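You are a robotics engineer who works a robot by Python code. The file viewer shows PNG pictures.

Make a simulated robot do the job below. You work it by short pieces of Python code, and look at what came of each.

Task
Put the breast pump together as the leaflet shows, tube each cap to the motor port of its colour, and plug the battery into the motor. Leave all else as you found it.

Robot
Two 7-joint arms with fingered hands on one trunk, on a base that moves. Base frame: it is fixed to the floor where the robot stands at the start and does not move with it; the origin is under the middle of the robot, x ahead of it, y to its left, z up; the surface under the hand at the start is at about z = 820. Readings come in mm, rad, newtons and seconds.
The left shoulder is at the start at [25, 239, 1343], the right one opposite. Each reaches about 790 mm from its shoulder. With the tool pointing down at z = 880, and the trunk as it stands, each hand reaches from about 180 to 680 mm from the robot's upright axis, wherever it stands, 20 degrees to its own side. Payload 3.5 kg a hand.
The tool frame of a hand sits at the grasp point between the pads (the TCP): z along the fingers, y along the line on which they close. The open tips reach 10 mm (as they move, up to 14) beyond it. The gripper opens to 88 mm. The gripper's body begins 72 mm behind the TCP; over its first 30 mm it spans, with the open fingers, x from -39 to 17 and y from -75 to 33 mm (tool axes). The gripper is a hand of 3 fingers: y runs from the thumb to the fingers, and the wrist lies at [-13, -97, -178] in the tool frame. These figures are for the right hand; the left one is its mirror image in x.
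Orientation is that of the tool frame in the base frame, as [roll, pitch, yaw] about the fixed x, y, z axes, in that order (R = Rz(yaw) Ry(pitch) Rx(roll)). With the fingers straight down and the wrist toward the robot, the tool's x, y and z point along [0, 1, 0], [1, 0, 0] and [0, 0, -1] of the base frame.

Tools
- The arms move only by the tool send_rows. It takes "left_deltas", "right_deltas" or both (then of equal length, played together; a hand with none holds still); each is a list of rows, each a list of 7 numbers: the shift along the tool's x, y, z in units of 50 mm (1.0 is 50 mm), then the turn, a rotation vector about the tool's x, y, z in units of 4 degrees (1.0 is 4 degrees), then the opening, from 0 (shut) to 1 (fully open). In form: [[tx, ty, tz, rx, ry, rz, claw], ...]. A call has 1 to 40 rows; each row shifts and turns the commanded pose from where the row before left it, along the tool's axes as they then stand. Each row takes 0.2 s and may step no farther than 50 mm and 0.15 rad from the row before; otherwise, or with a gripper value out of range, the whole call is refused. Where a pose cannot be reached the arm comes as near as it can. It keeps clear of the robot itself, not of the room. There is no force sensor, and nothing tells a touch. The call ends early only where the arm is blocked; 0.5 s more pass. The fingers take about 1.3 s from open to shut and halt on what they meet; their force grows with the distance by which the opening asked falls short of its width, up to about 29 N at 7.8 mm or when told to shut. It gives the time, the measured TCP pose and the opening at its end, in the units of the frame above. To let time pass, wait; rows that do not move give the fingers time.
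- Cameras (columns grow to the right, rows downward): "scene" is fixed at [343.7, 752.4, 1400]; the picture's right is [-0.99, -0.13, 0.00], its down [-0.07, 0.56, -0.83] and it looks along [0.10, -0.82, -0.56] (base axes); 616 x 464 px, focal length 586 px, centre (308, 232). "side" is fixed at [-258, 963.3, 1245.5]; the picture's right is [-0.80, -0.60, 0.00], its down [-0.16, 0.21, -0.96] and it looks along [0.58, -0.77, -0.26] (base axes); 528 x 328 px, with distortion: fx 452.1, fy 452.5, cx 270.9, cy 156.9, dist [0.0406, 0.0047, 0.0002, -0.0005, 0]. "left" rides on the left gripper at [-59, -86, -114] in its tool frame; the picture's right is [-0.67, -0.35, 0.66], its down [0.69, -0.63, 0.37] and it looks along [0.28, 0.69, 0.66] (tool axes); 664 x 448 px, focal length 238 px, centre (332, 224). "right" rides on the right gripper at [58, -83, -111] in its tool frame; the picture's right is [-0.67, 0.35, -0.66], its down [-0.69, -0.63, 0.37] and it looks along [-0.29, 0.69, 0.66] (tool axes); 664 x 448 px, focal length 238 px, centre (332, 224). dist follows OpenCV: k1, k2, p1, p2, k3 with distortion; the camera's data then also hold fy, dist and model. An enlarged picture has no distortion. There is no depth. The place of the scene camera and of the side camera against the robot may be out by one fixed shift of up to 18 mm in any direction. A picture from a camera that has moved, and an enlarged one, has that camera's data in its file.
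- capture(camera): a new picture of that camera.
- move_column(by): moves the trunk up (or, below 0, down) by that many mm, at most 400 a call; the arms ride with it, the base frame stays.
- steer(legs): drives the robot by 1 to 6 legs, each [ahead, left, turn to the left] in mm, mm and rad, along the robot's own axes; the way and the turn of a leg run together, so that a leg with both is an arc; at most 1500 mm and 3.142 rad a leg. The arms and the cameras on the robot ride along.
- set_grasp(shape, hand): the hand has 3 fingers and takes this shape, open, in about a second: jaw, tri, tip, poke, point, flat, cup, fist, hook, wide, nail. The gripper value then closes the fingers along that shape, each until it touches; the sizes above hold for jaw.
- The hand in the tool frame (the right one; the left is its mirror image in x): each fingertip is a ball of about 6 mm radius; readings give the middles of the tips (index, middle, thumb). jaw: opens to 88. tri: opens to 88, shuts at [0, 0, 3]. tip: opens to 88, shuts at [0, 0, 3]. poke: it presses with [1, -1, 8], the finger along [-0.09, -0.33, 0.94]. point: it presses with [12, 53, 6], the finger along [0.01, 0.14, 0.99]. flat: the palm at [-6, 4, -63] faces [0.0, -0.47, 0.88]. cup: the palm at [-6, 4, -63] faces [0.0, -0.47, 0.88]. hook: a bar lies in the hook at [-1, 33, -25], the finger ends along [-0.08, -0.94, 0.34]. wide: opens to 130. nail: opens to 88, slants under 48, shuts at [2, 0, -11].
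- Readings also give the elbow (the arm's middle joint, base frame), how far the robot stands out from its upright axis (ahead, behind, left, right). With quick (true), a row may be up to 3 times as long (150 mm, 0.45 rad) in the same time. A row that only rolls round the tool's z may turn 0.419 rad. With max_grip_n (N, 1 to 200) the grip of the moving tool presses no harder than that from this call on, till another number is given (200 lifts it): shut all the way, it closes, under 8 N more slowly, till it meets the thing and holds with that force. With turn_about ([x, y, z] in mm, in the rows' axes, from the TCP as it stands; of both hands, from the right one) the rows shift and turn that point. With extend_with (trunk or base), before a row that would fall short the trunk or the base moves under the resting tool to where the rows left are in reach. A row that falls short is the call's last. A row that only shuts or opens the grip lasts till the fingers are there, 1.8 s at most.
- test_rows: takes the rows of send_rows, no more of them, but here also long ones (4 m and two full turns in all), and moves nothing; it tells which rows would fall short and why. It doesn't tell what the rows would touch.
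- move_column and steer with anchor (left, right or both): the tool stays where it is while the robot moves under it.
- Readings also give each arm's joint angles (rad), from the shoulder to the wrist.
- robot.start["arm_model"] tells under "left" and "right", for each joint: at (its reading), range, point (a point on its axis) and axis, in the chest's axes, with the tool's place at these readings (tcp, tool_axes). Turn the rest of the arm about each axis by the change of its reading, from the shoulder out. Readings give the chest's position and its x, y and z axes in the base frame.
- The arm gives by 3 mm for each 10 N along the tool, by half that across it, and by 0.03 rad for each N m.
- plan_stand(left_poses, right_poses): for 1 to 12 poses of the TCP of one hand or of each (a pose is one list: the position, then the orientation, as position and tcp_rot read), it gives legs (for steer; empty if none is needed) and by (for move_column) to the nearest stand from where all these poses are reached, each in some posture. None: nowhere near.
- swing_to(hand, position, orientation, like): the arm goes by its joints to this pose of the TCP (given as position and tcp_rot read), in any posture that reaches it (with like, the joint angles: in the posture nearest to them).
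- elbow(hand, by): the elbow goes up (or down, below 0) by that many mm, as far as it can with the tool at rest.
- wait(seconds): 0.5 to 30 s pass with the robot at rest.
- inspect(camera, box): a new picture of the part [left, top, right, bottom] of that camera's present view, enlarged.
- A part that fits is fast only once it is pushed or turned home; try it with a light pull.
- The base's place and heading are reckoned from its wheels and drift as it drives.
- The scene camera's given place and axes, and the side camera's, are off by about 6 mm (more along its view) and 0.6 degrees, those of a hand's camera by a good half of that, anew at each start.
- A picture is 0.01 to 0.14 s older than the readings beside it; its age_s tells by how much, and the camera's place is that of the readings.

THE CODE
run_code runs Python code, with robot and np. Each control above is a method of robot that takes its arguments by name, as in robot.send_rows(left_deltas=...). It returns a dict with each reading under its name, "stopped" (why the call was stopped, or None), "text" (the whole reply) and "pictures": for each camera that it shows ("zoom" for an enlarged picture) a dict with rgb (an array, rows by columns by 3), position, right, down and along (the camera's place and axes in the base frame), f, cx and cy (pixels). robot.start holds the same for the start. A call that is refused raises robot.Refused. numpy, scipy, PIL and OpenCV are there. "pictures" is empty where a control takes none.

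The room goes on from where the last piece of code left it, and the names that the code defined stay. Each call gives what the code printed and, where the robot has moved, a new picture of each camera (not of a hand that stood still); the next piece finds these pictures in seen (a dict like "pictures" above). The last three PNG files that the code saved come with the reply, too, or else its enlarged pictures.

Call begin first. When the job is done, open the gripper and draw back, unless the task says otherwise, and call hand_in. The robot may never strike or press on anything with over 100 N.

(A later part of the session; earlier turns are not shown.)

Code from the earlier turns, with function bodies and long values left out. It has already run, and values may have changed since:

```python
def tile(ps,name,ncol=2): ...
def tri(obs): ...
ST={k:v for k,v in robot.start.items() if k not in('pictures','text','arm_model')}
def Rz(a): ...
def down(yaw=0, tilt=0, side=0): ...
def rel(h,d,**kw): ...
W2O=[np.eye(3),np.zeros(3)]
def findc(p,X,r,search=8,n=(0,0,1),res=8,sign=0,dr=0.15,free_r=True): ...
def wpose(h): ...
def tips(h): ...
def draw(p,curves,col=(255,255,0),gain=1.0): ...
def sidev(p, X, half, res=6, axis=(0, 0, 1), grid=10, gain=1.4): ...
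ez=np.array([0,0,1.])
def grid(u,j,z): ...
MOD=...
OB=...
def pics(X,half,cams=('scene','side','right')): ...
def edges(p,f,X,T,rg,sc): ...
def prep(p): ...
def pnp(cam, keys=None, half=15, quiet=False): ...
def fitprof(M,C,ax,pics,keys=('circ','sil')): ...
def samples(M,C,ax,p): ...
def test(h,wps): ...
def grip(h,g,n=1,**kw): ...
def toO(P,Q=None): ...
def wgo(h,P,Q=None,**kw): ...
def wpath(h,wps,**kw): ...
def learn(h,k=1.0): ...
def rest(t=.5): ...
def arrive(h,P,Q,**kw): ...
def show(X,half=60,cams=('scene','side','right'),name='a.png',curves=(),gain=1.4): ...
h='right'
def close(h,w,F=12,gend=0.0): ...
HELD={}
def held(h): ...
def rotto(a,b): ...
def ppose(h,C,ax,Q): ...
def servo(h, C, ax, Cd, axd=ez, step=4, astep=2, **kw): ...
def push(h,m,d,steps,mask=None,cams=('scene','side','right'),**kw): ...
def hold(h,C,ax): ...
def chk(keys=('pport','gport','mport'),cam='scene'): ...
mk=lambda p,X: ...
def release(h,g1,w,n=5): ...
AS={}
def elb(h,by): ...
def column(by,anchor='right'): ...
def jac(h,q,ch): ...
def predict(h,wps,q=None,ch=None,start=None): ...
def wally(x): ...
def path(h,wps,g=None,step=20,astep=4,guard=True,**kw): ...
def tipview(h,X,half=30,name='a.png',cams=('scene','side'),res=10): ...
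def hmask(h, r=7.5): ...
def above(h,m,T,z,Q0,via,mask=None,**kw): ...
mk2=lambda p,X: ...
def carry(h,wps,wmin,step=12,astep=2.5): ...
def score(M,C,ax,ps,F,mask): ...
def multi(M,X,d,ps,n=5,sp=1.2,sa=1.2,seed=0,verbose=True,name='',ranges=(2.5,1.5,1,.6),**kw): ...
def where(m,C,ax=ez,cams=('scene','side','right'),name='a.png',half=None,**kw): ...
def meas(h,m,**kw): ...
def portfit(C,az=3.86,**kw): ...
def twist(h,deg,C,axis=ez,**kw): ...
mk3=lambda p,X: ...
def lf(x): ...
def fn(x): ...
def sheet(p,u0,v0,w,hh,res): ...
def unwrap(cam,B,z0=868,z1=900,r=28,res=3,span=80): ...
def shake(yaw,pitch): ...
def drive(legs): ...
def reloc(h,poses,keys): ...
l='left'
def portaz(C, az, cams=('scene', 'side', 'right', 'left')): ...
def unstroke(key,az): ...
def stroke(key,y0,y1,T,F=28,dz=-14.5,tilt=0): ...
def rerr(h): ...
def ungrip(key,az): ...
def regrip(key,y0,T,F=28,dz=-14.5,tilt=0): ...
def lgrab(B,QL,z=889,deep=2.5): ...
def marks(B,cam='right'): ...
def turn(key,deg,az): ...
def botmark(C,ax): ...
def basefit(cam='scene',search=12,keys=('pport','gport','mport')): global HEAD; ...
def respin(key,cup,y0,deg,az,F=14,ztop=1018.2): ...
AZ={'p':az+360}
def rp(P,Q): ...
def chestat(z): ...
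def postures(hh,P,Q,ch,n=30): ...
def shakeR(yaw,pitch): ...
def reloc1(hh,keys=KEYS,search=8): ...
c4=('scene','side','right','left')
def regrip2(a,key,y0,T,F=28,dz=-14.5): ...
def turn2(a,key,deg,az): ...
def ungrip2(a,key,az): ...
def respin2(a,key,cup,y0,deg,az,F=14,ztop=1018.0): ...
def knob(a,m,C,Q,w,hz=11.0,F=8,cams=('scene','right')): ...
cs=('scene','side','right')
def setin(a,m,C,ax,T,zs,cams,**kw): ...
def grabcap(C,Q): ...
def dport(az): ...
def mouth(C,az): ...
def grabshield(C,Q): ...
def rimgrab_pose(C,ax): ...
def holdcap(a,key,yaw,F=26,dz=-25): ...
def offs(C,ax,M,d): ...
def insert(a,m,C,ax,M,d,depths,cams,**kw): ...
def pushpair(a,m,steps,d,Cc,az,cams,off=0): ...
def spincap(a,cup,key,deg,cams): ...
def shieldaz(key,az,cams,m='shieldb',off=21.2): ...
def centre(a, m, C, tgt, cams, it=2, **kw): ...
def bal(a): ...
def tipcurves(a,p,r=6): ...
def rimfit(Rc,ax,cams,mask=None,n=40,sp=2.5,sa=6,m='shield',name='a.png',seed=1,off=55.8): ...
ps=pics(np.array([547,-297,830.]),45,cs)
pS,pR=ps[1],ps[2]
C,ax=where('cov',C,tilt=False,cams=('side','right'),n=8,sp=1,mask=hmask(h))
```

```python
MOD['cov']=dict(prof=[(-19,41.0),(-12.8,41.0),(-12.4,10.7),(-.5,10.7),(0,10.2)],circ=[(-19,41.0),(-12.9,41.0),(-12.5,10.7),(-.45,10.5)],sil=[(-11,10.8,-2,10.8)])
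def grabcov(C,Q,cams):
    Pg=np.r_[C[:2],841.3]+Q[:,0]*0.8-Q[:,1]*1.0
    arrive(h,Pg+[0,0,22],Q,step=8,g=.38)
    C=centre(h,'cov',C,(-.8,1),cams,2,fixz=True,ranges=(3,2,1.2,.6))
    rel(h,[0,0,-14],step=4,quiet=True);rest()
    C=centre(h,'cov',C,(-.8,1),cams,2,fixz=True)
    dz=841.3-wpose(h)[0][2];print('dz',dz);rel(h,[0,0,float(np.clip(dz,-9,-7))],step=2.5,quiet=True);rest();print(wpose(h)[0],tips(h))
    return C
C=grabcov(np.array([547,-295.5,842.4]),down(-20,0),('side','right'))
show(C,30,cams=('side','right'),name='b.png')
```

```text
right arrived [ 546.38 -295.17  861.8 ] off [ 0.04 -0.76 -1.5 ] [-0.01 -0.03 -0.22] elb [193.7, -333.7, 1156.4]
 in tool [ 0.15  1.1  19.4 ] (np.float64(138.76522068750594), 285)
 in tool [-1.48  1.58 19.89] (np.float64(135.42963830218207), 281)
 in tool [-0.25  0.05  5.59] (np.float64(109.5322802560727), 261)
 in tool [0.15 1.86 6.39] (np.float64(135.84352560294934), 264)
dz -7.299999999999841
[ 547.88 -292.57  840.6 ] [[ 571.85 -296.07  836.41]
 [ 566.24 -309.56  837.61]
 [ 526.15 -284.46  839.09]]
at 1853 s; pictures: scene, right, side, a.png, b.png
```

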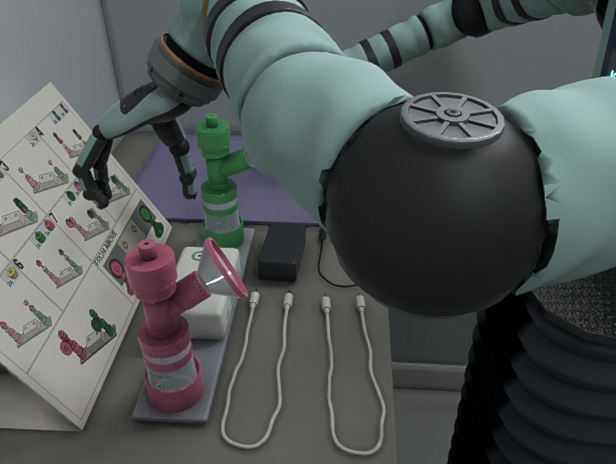

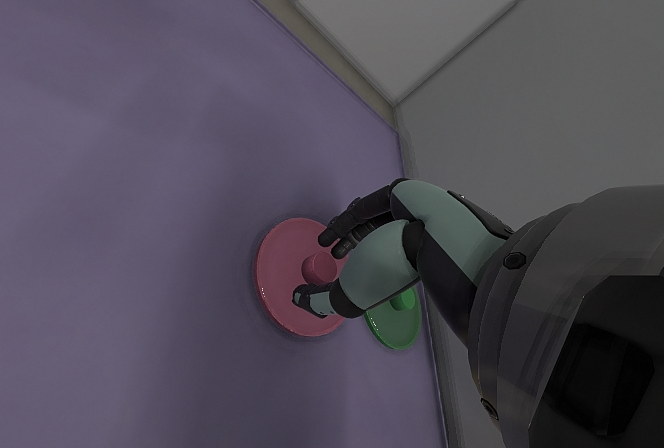

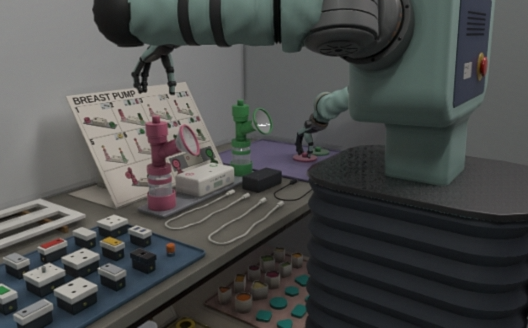

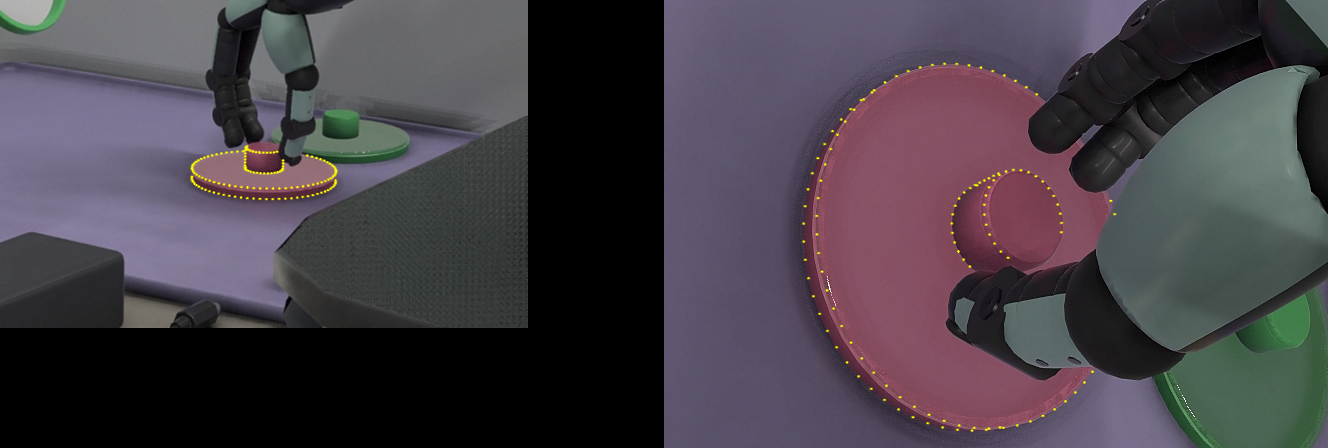

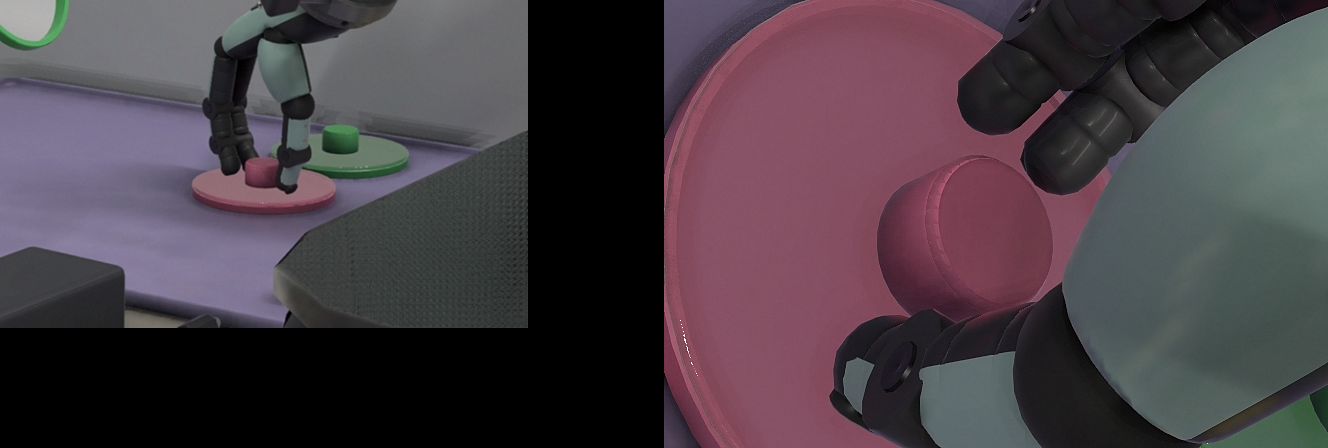

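```python
def intool(a,m,C,ax=ez,cams=None,**kw):
    C,ax=where(m,C,ax,cams=cams or (a,),mask=hmask(a),**kw);p,R=wpose(a);print('in tool',R.T@(C-p),R.T@ax);return C,ax
C1,_=intool(h,'cov',C,tilt=False,n=16,sp=1.5)
MOD['knb']=dict(prof=[(-12.4,10.7),(-.5,10.7),(0,10.2)],circ=[(-12.5,10.7),(-.45,10.5)],sil=[(-11,10.8,-2,10.8)])
C2,_=intool(h,'knb',C,tilt=False,n=16,sp=1.5,name='b.png',half=20)
```

```text
cov score 66/114 C [ 546.33 -295.17  843.27] ax [ 0.  0. 90.]
in tool [-2.97 -0.55 -2.67] [ 0.  0. -1.]
knb score 21/33 C [ 545.7  -294.37  844.66] ax [ 0.  0. 90.]
in tool [-2.44 -1.42 -4.06] [ 0.  0. -1.]
at 1853 s; pictures: a.png, b.png
```

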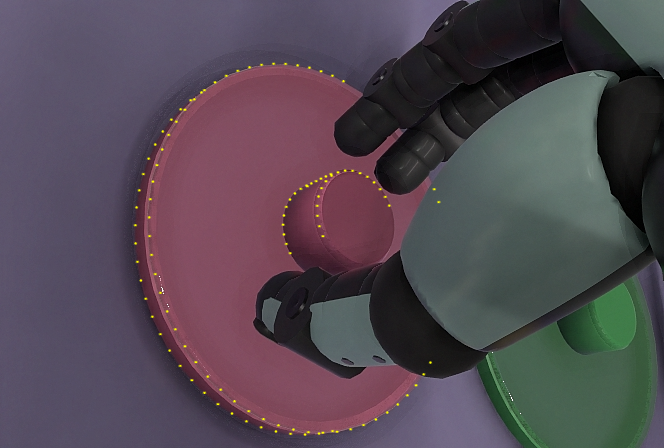

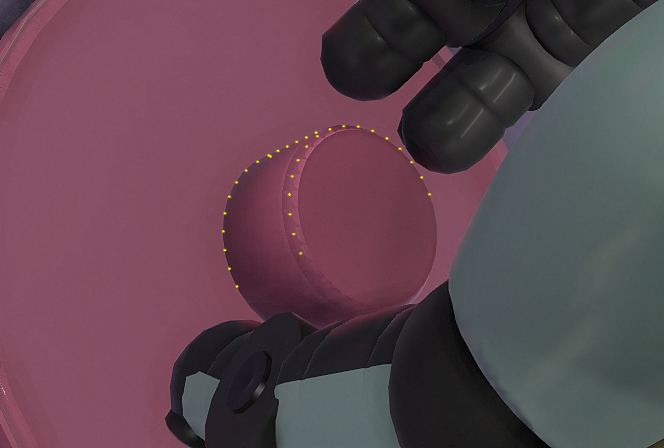

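```python
def toolrel(a,v,**kw):
    p,R=wpose(a);rel(a,W2O[0].T@(R@np.array(v,float)),quiet=True,**kw);rest()
toolrel(h,[-2.3,-.8,0],step=2)
C1,_=intool(h,'cov',C,tilt=False,n=16,sp=1.5)
p,R=wpose(h);t=R.T@(C1-p)
if abs(t[0]+.7)<1.2 and abs(t[1]-.5)<2:
    close(h,21.4,12);rest();hold(h,C1,ez)
    rel(h,[0,0,8],step=2.5,quiet=True);rest(1.5);print(ST['right_width'],ST['right_fingertips'])
    C,ax=meas(h,'cov',mask=hmask(h),cams=('side','right'),n=12,sp=1.5,sa=1.5,name='b.png');print(HELD[h])
```

```text
cov score 69/119 C [ 547.68 -295.69  841.37] ax [ 0.  0. 90.]
in tool [-1.31  2.3  -0.37] [ 0.  0. -1.]
right closed 18.6 [[5.2, 14.3, 2.9], [-9.7, 15.1, 1.8], [-0.6, -12.9, 2.3]]
18.6 [[5.2, 14.3, 2.9], [-9.7, 15.1, 1.8], [-0.6, -12.9, 2.3]]
cov score 146/234 C [ 548.98 -296.91  851.01] ax [ 1.22  0.64 88.63]
(array([ 0.2 ,  3.24, -2.51]), array([ 0.02,  0.02, -1.  ]))
at 1860 s; pictures: scene, right, side, a.png, b.png
```

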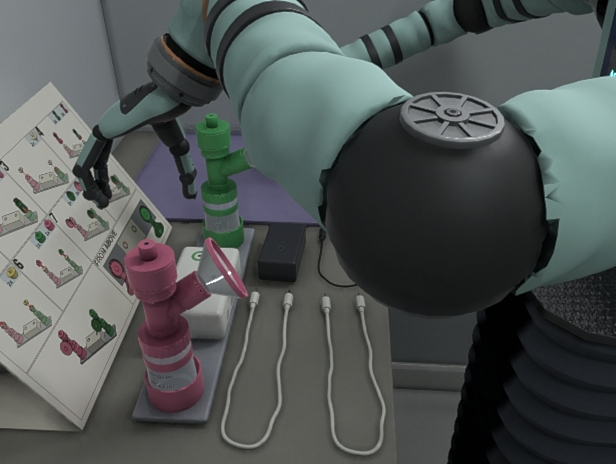

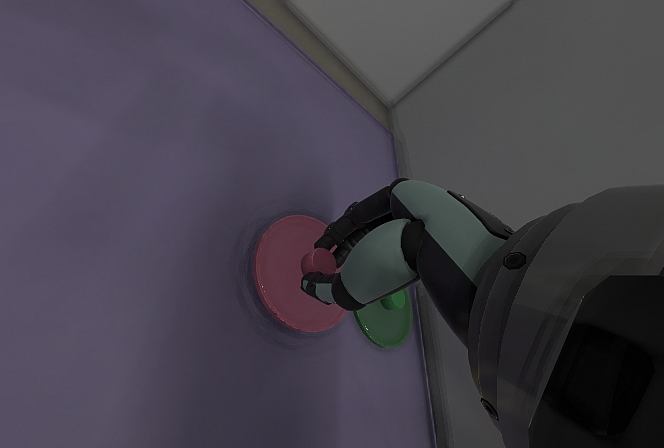

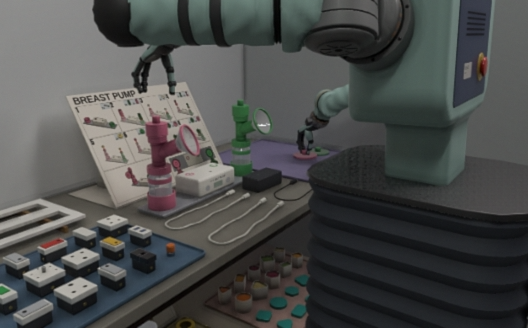

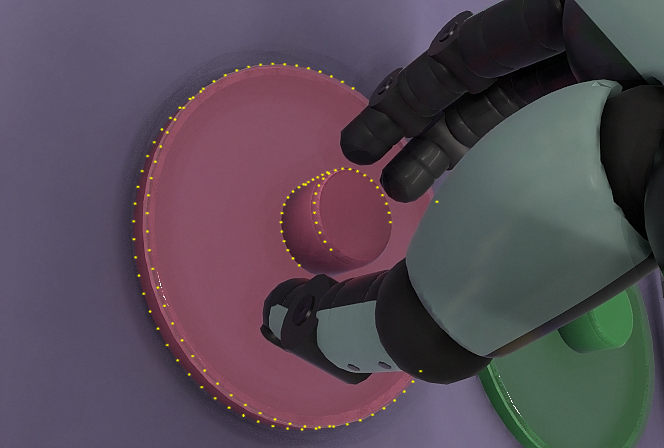

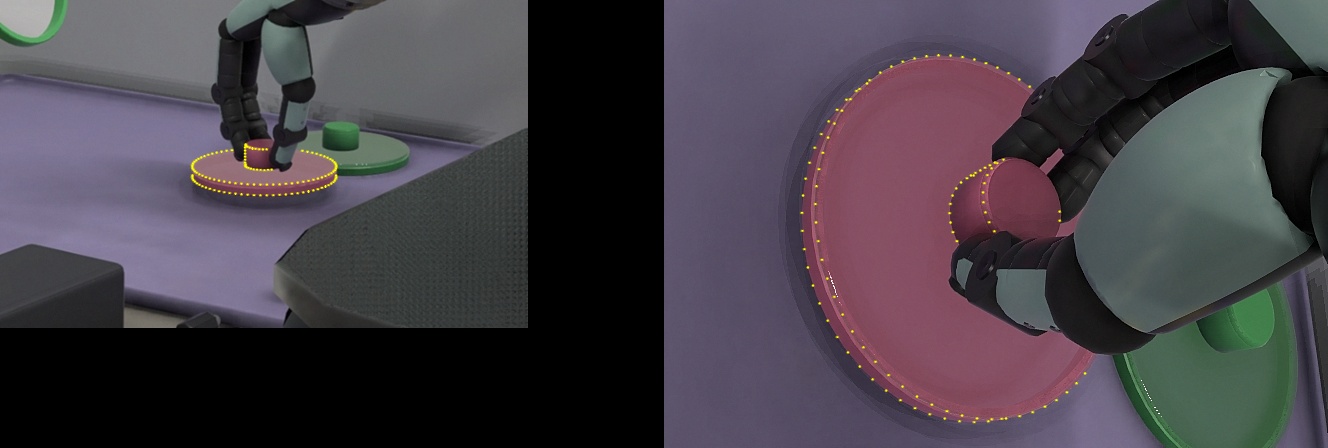

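```python
grip(h,0,1,max_grip_n=15)
carry(h,[(np.array([545,-290,900.]),down(-20,0)),(np.array([500,-220,1060.]),down(-10,5))],15);print(ST['right_fingertips'])
az=AZ['p'];Cc=AS['pcap']-[0,0,34.2];d=dport(az);Rc=mouth(Cc,az)-37.1*d
for rho in(-80,-60):
    Qi=shakeR(az,25)@Rz(rho)
    wr=[(np.array([440,-110,1090.]),down(10,35)),(np.array([410,100,1075.]),shakeR(az,32)@Rz(rho)),(Rc-75*d,Qi),(Rc-8*d,Qi)]
    print(rho,test(h,[toO(P,Q) for P,Q in wr]))
    for q,e,w in predict(h,[toO(P,Q) for P,Q in wr])[::8]: print(q.round(2),e.round(),w.round())
```

```text
right width 17.3 [[6.2, 13.5, 2.7], [-8.9, 13.5, 2.2], [-0.6, -12.9, 2.3]]
right at [ 545.  -290.1  901. ] err [-1.74  0.54  0.77] [0.17 0.18 0.26] w 17.4 elb [183.1, -339.9, 1179.5]
right at [ 500.5 -220.7 1059.5] err [-1.16 -0.01 -0.73] [0.1  0.05 0.17] w 17.3 elb [145.2, -363.8, 1281.4]
[[4.8, 15.6, 3.3], [-9.2, 12.5, 1.8], [1.3, -14.4, 1.9]]
-80 right hand would fall short: row 6, 7, 8, 9 (row 6: joint 4 at its end (1 is at the shoulder); short by 40.0 mm and 0.087 rad; another posture of the arm reaches the last pose; with extend_with the robot looks for a place from which the rows are in reach)
[ 0.56  1.65 -0.66  2.12  1.15 -1.08  1.46] [ 142. -366. 1282.] [ 375. -207. 1226.]
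[ 0.24  1.74 -0.53  2.47  0.32 -0.94  1.93] [ 111. -371. 1292.] [ 282. -164. 1191.]
[ 0.24  1.31 -0.66  2.59 -0.03 -1.15  1.86] [ 132. -356. 1163.] [ 247.  -93. 1144.]
[ 0.3   0.86 -0.93  2.49 -0.45 -1.16  1.79] [ 157. -279. 1050.] [ 232.   -5. 1093.]
[ 0.41  0.48 -1.09  2.13 -0.76 -1.14  1.86] [ 186. -176.  996.] [ 253.  100. 1038.]
[ 0.55  0.25 -1.1   1.66 -0.94 -1.05  2.1 ] [ 223. -102.  997.] [316. 169. 990.]
-60 right hand would fall short: row 6, 7, 8, 9, 10 (row 6: joint 4 at its end (1 is at the shoulder); short by 40.0 mm and 0.105 rad; another posture of the arm reaches the last pose; with extend_with the robot looks for a place from which the rows are in reach)
[ 0.56  1.65 -0.66  2.12  1.15 -1.08  1.46] [ 142. -366. 1282.] [ 375. -207. 1226.]
[ 0.24  1.74 -0.53  2.47  0.32 -0.94  1.93] [ 111. -371. 1292.] [ 282. -164. 1191.]
[ 0.25  1.24 -0.65  2.6   0.05 -1.28  1.94] [ 136. -348. 1145.] [ 244.  -82. 1147.]
[ 0.27  0.7  -0.93  2.49 -0.37 -1.43  1.99] [ 151. -243. 1017.] [ 221.   23. 1099.]
[ 0.38  0.35 -1.09  2.1  -0.68 -1.4   2.13] [ 178. -143.  981.] [ 240.  130. 1045.]
[ 0.54  0.15 -1.1   1.63 -0.81 -1.3   2.36] [215. -73. 991.] [303. 200. 996.]
at 1866 s; pictures: scene, right, side
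```

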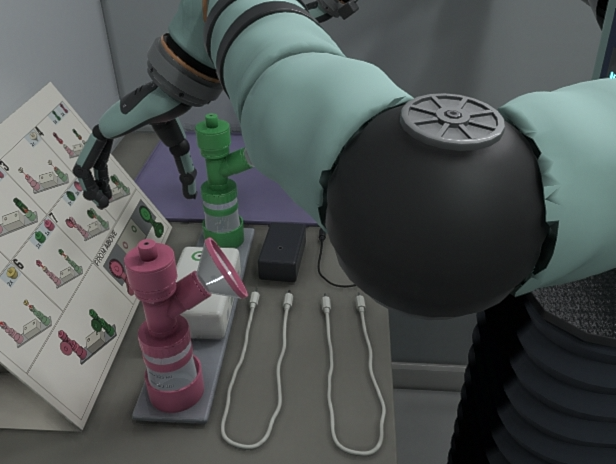

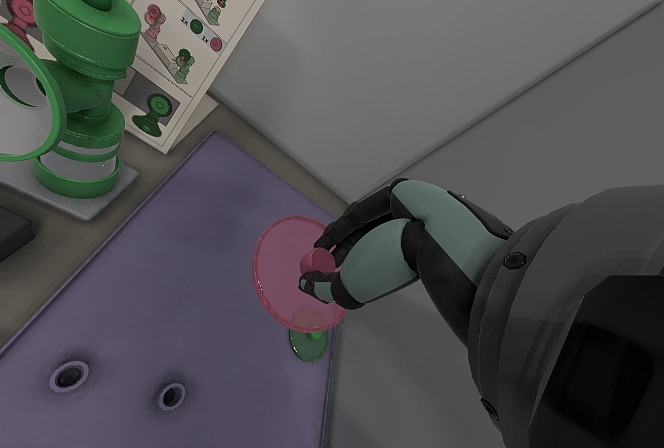

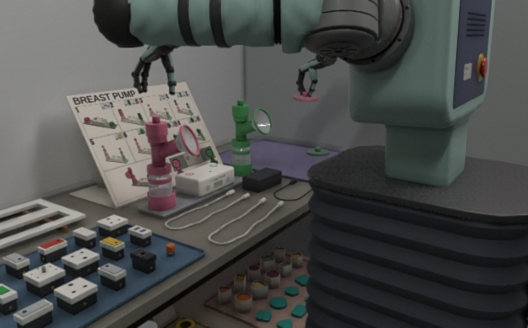

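```python
C,ax=meas(h,'cov',mask=hmask(h),cams=('side','right'),n=12,sp=1.5,sa=1.5,name='b.png');print(HELD[h])
for rho in(-80,-60):
    Qi=shakeR(az,25)@Rz(rho)
    wr=[(np.array([490,-100,1105.]),down(10,5)),(np.array([470,70,1100.]),down(28,20)),(np.array([440,185,1055.]),shakeR(az,36)@Rz(rho)),(Rc-75*d,Qi),(Rc-8*d,Qi)]
    print(rho,test(h,[toO(P,Q) for P,Q in wr]))
    for q,e,w in predict(h,[toO(P,Q) for P,Q in wr])[::8]: print(q.round(2),e.round(),w.round())
```

```text
cov score 135/233 C [ 501.66 -219.94 1061.21] ax [-4.98  4.17 83.5 ]
(array([ 0.81,  2.03, -1.53]), array([ 0.06, -0.01, -1.  ]))
-80 every row is in reach
[ 0.62  1.62 -0.67  2.08  1.25 -1.15  1.39] [ 152. -364. 1277.] [ 387. -204. 1234.]
[ 0.82  1.48 -0.68  2.19  1.42 -1.31  1.27] [ 194. -349. 1261.] [ 383. -132. 1274.]
[ 0.86  1.21 -0.74  2.33  1.14 -1.37  1.39] [ 244. -315. 1208.] [ 353.  -52. 1248.]
[ 0.73  0.86 -0.86  2.4   0.53 -1.43  1.54] [ 262. -255. 1111.] [ 307.   20. 1182.]
[ 0.52  0.5  -1.11  2.17 -0.48 -1.28  1.81] [ 218. -176. 1013.] [ 262.  103. 1065.]
[ 0.61  0.28 -1.17  1.66 -0.87 -1.14  2.16] [ 239. -107. 1008.] [316. 169. 990.]
-60 every row is in reach
[ 0.62  1.62 -0.67  2.08  1.25 -1.15  1.39] [ 152. -364. 1277.] [ 387. -204. 1234.]
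[ 0.82  1.48 -0.68  2.19  1.42 -1.31  1.27] [ 194. -349. 1261.] [ 383. -132. 1274.]
[ 0.86  1.21 -0.74  2.33  1.14 -1.37  1.39] [ 244. -315. 1208.] [ 353.  -52. 1248.]
[ 0.75  0.85 -0.84  2.4   0.61 -1.52  1.64] [ 266. -254. 1114.] [ 309.   20. 1190.]
[ 0.52  0.45 -1.05  2.24 -0.21 -1.6   2.  ] [ 221. -162. 1010.] [ 255.  109. 1098.]
[ 0.59  0.23 -1.2   1.75 -0.67 -1.47  2.4 ] [ 230.  -94. 1001.] [ 282.  188. 1008.]
at 1866 s; pictures: scene, side, b.png
```

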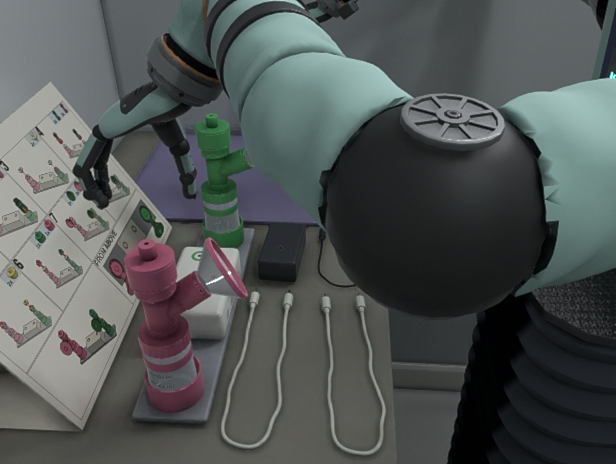

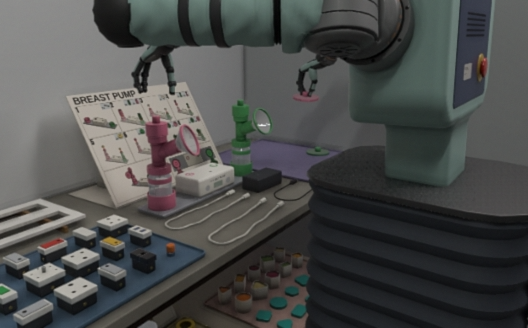

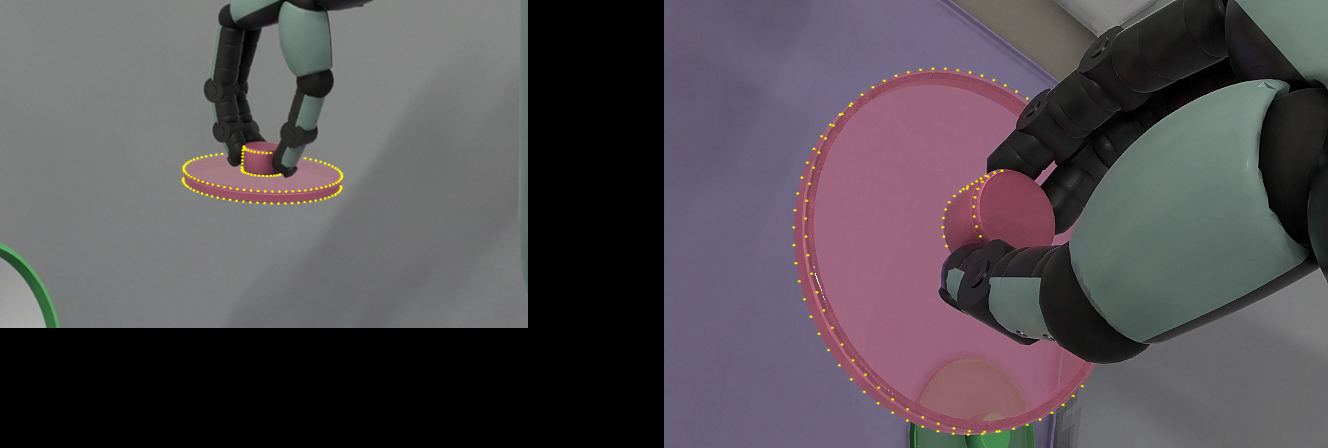

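```python
holdcap(l,'pcap',14)
Cp,axp=meas(l,'cap',mask=hmask(l),n=8,sp=1.5,sa=1.2,cams=('scene','side','left'),name='c.png');print(OB['pcup'],ST['left_elbow'])
C,ax=meas(h,'cov',mask=hmask(h),cams=('side','right'),n=12,sp=1.5,sa=1.5,name='b.png');print(HELD[h],ST['right_fingertips'])
```

```text
left arrived [ 571.46  305.01 1072.1 ] off [-0.78  1.15 -0.09] [-0.3   0.02  0.21] elb [321.1, 538.7, 1238.6]
left closed 36.8 [[-5.7, 25.5, 3.0], [9.6, 27.9, 2.9], [-0.1, -27.0, 3.4]]
cap score 240/409 C [ 573.44  308.32 1052.81] ax [ 0.02  1.11 88.89]
[571.55 304.76 866.49] [318.8, 535.7, 1215.1]
cov score 136/231 C [ 501.56 -220.51 1060.84] ax [-4.86  2.24 84.64]
(array([ 0.22,  1.91, -1.37]), array([ 0.02, -0.  , -1.  ])) [[4.9, 13.9, 3.5], [-8.9, 12.8, 2.8], [0.0, -13.9, 1.9]]
at 1875 s; pictures: scene, left, side, c.png, b.png
```

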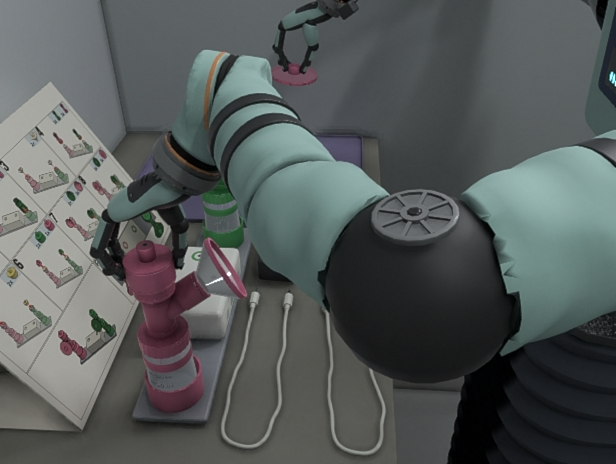

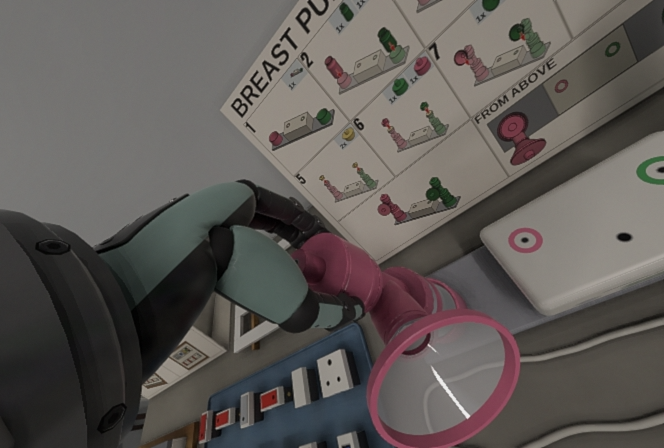

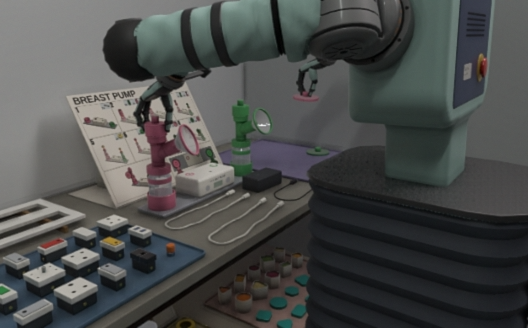

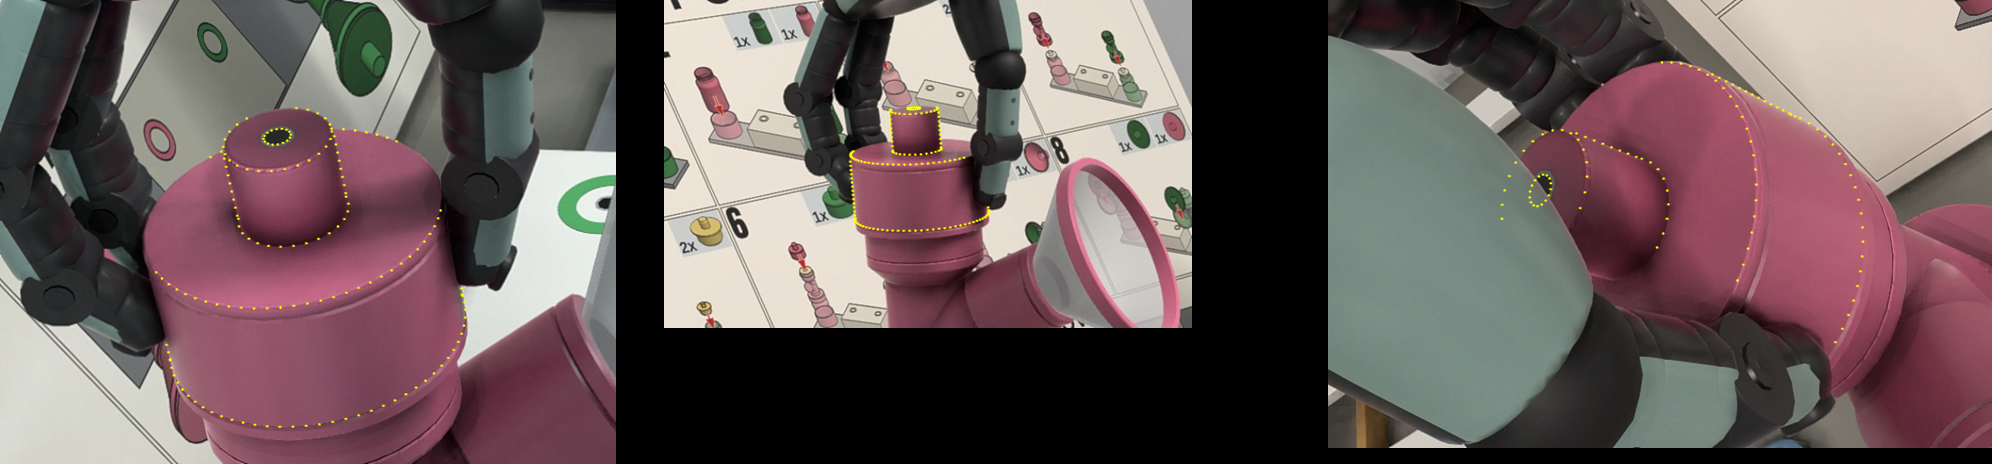

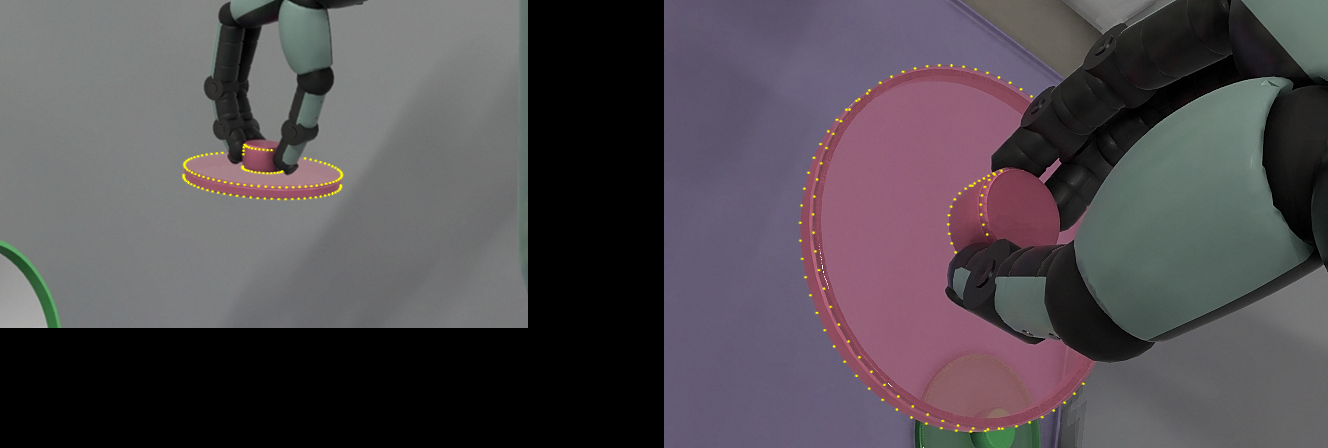

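```python
servo(l,Cp,axp,np.r_[OB['pcup'][:2],1051.3])
Qi=shakeR(az,25)@Rz(-80)
wr=[(np.array([490,-100,1105.]),down(10,5)),(np.array([470,70,1100.]),down(28,20)),(np.array([440,185,1055.]),shakeR(az,36)@Rz(-80)),(Rc-80*d,Qi)]
carry(h,wr,15,step=14,astep=3);rest();print(ST['right_fingertips'])
Cp,axp=meas(l,'cap',mask=hmask(l),n=8,sp=1.5,sa=1.2,cams=('scene','side','left'),name='c.png');AS['pcap']=Cp
a_,Cs,axs=shieldaz('pcap',az,c4)
C,ax=meas(h,'cov',mask=hmask(h),cams=cs,n=16,sp=1.5,sa=2,name='b.png');print(HELD[h])
```

```text
right at [ 489.  -100.8 1106.2] err [-2.52 -0.1   0.97] [0.03 0.16 0.05] w 18.1 elb [191.1, -349.3, 1263.7]
right at [ 470.    66.9 1100.1] err [-1.33 -2.38 -0.13] [0.03 0.32 0.04] w 16.3 elb [269.5, -287.0, 1181.2]
right at [ 438.4  184.2 1054.3] err [-2.8  -0.04 -0.93] [-0.18  0.42  0.34] w 15.6 elb [218.4, -187.5, 1020.7]
right at [ 438.4  230.7 1033.3] err [-1.27 -0.47 -0.11] [-0.15  0.46  0.12] w 16.0 elb [214.0, -148.3, 1002.2]
[[4.2, 13.4, 3.1], [-9.1, 12.9, 3.4], [0.2, -14.0, 1.3]]
cap score 242/406 C [ 571.33  306.46 1052.49] ax [-0.26  0.63 89.31]
shieldb score 316/584 C [547.08 293.06 974.78] ax [ 53.27  24.74 -25.29]
shield az 28.1
  along 21.4 lateral [ 0.14 -0.41 -0.15] angle 0.5
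cov score 137/325 C [ 436.22  231.73 1035.33] ax [-53.81 -23.    26.28]
(array([ 2.26, -0.58, -2.35]), array([ 0.05,  0.01, -1.  ]))
at 1887 s; pictures: scene, right, side, c.png, a.png, b.png
```

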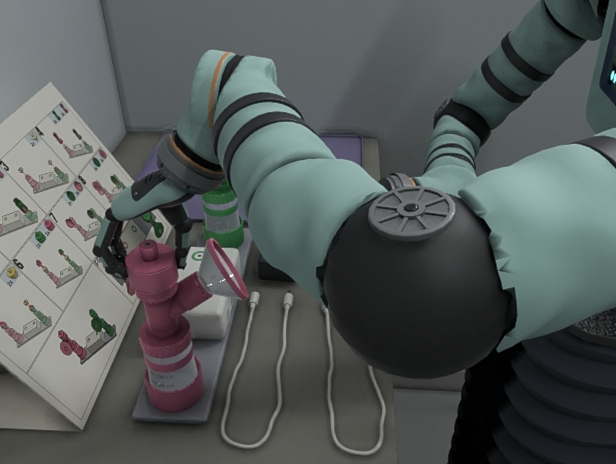

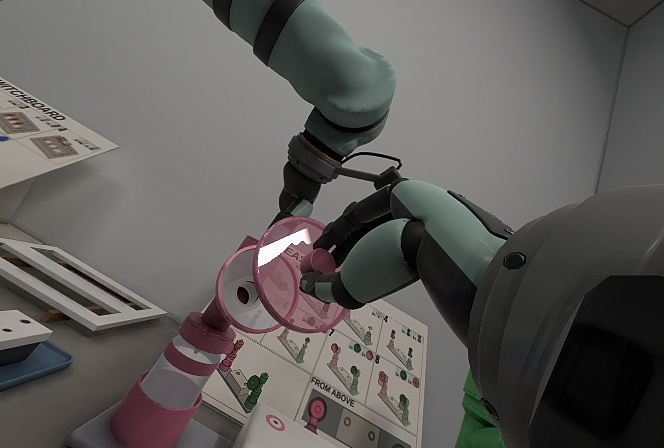

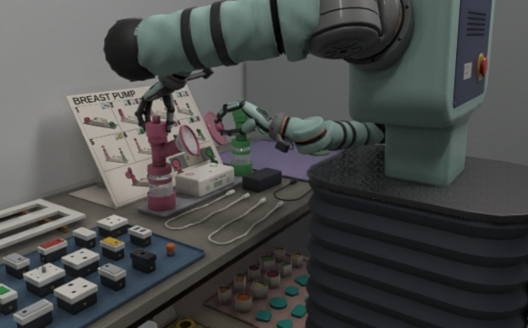

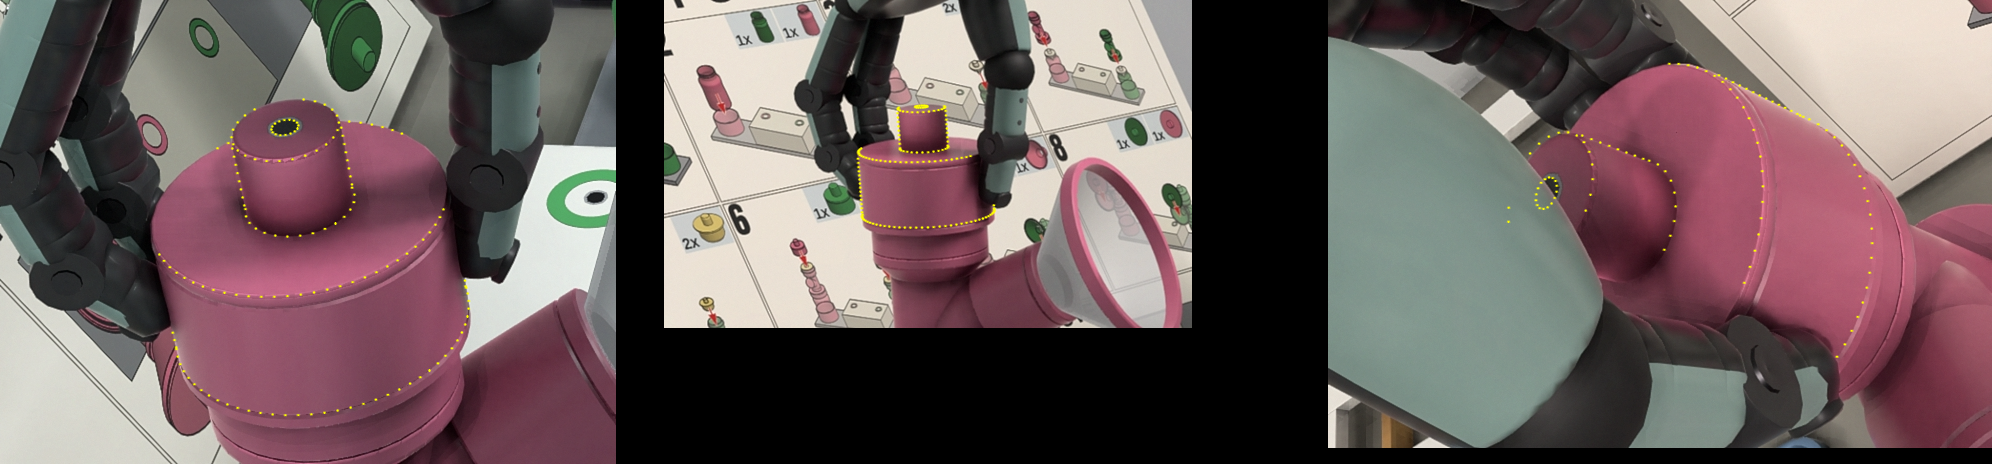

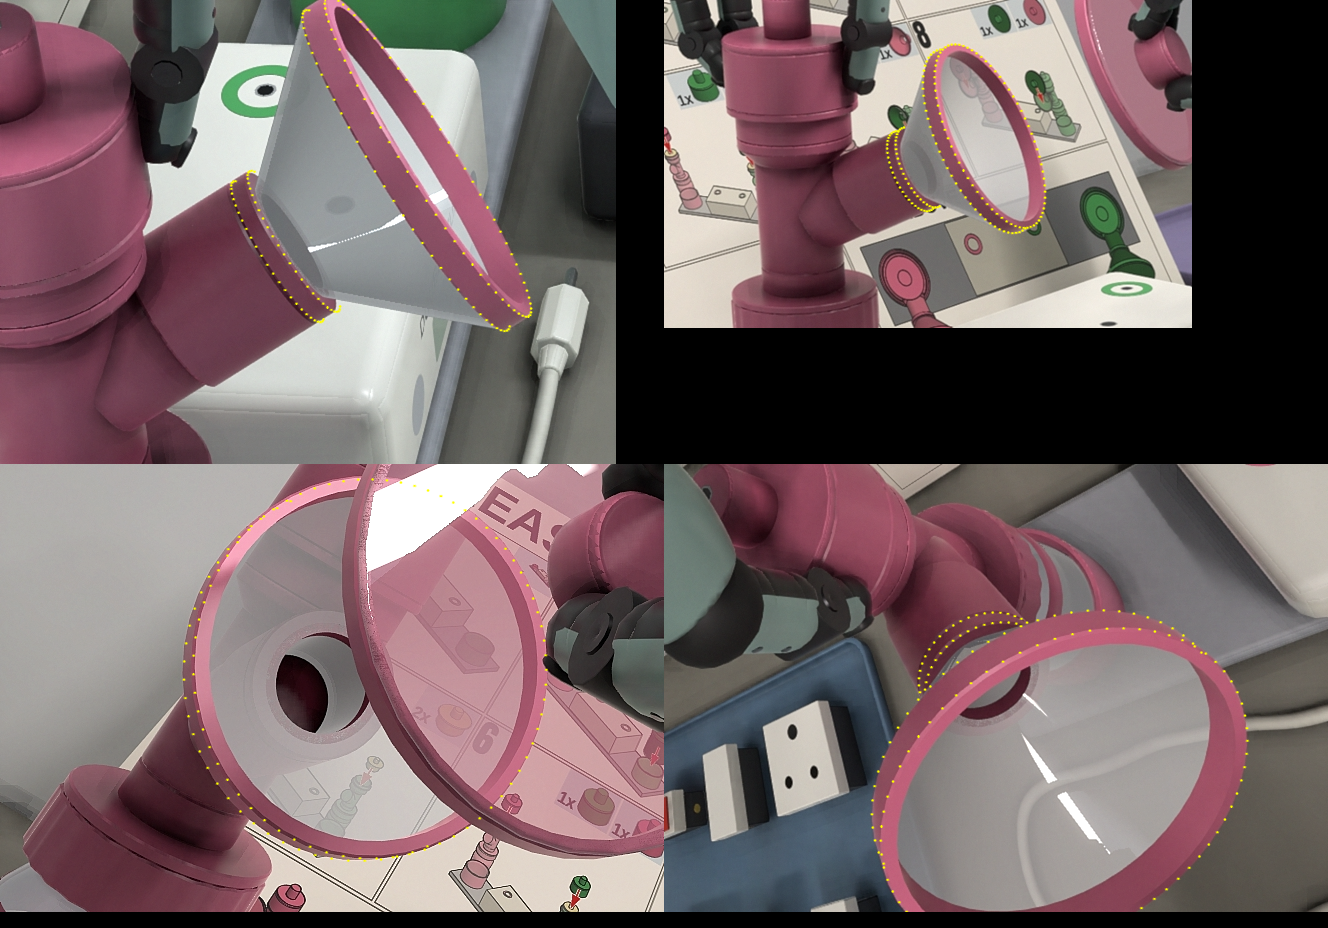

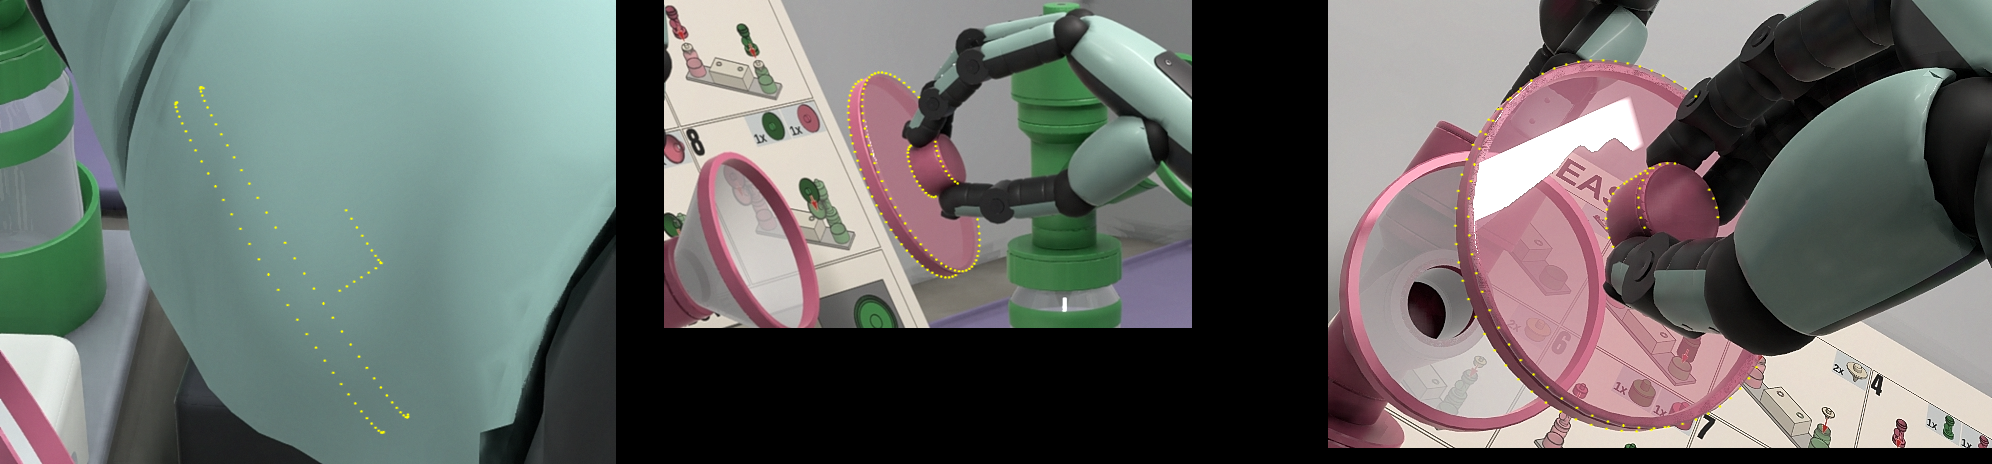

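```python
d=axs.copy();Rf=Cs-58.3*d
def coff(C,ax):
    L=C-19*ax;v=L-Rf;a=v@d;print('  lip along %.1f'%a,'lateral',v-a*d,'angle %.1f'%np.degrees(np.arccos(np.clip(-ax@d,-1,1))),multi.s);return a
servo(h,C,ax,Rf-29*d,-d,step=6,astep=1.5)
C,ax=meas(h,'cov',mask=hmask(h),cams=c4,n=16,sp=1.5,sa=1.5);coff(C,ax);print(HELD[h])
import copy
m2=copy.deepcopy(MOD['cov']);fitprof(m2,C,ax,pics(C-10*ax,48,('scene','side','left')))
```

```text
cov score 183/412 C [ 478.08  255.67 1011.02] ax [-53.   -24.8   25.57]
  lip along -9.1 lateral [ 0.22 -1.21 -0.77] angle 0.3 (np.float64(183.38796674009657), 412)
(array([ 0.29,  0.9 , -1.39]), array([ 0.05,  0.02, -1.  ]))
   circ [-19.  41.] -> [-19.08  40.66] 95 60
   circ [-12.9  41. ] -> [-13.11  41.17] 130 51
   circ [-12.5  10.7] -> [-12.42  10.68] 31 20
   circ [-0.45 10.5 ] -> [-0.22 10.33] 32 21
   sil [-11.   10.8  -2.   10.8] -> [-11.    10.76  -2.    10.76] 18 7
at 1890 s; pictures: scene, right, side, a.png
```

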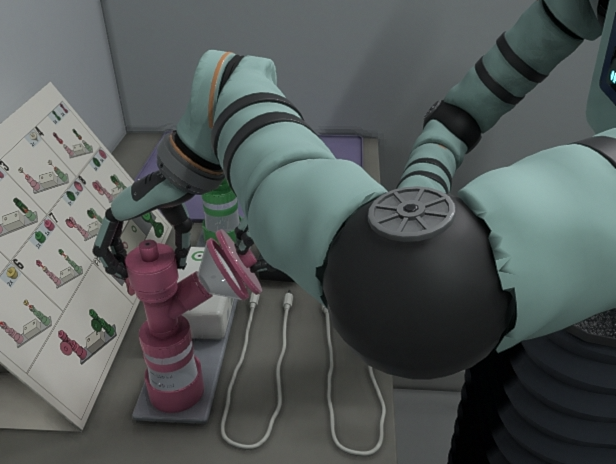

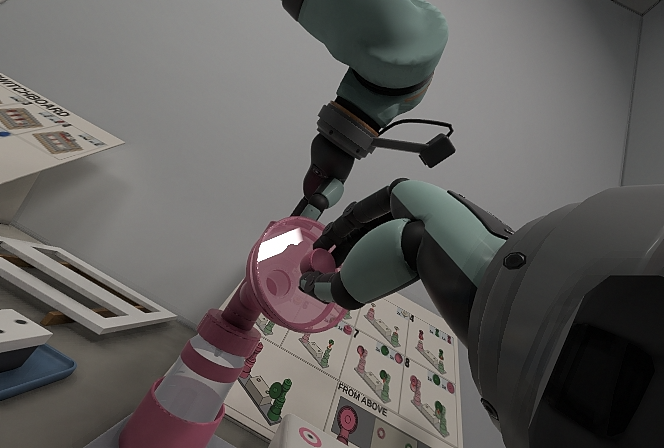

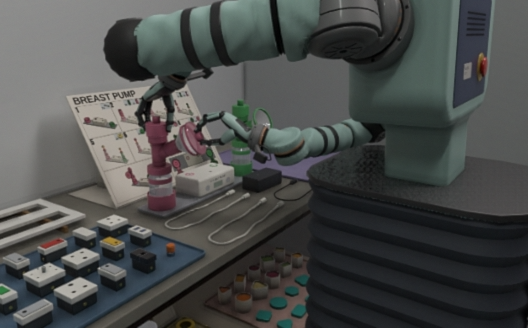

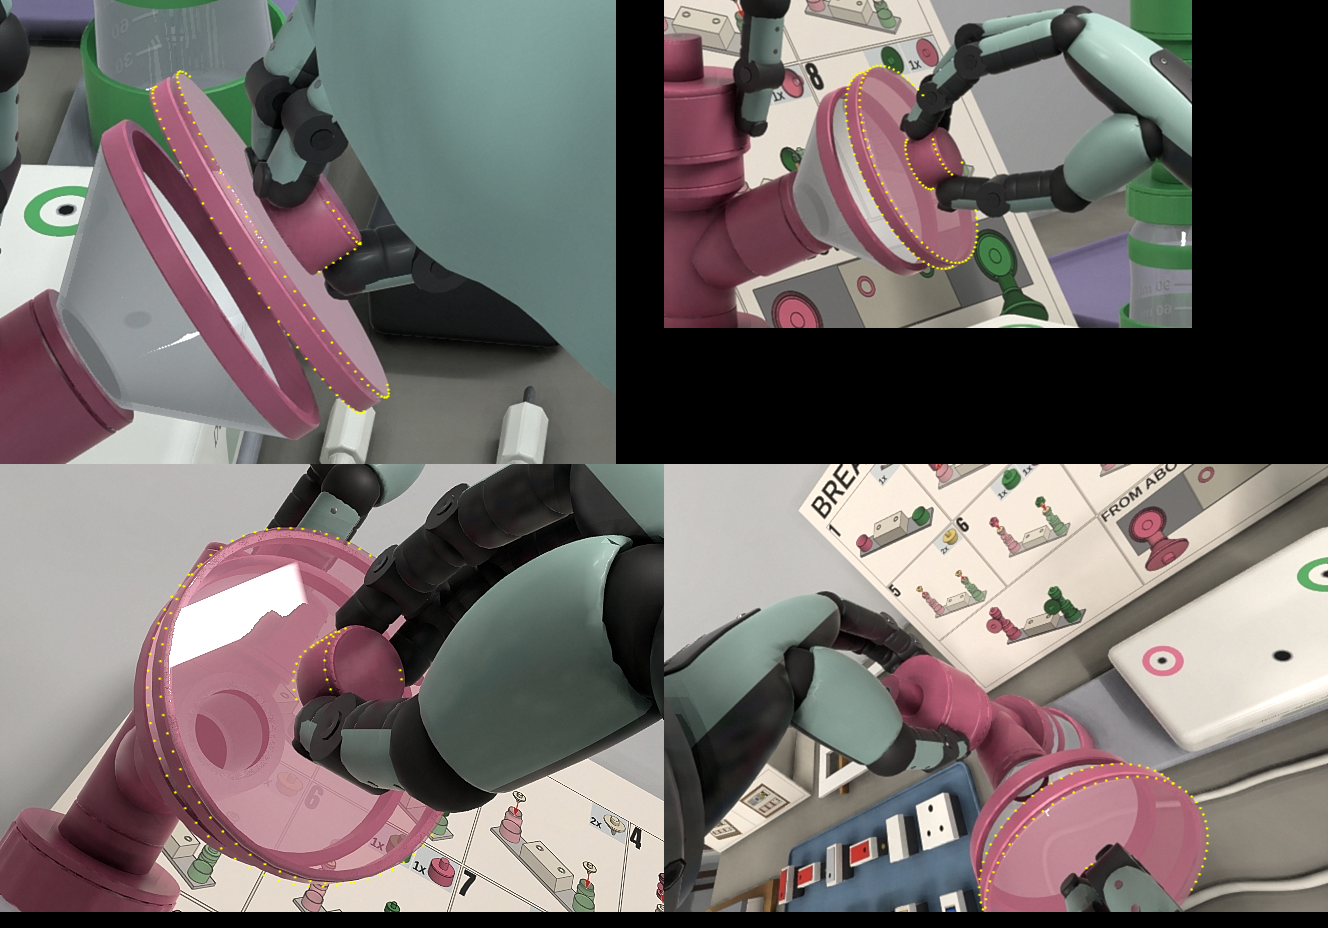

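```python
cl=('scene','side','left')
MOD['cov']['circ']=[(-19.05,40.9),(-13.0,41.05),(-12.45,10.7),(-.3,10.4)]
Cs,axs=where('shieldb',Cs,axs,cams=cl,n=8,sp=1,sa=1,name='b.png');d=axs.copy();Rf=Cs-58.3*d
C,ax=meas(h,'cov',mask=hmask(h),cams=cl,n=10,sp=1,sa=1,verbose=False);coff(C,ax)
for s in(-4.5,-1.5):
    servo(h,C,ax,Rf+(s-19)*d,-d,step=2.5,astep=1)
    C,ax=meas(h,'cov',mask=hmask(h),cams=cl,n=10,sp=1,sa=1,verbose=False);coff(C,ax)
```

```text
shieldb score 224/478 C [547.2  292.84 974.68] ax [ 53.47  24.51 -25.27]
  lip along -9.0 lateral [ 0.28 -1.48 -0.91] angle 0.7 (np.float64(171.1158729269352), 321)
  lip along -5.3 lateral [-0.15  0.15 -0.13] angle 0.1 (np.float64(166.73645650756427), 327)
  lip along -1.0 lateral [ 0.4  -0.35  0.41] angle 1.2 (np.float64(175.8739039362563), 320)
at 1893 s; pictures: scene, right, side, b.png, a.png
```

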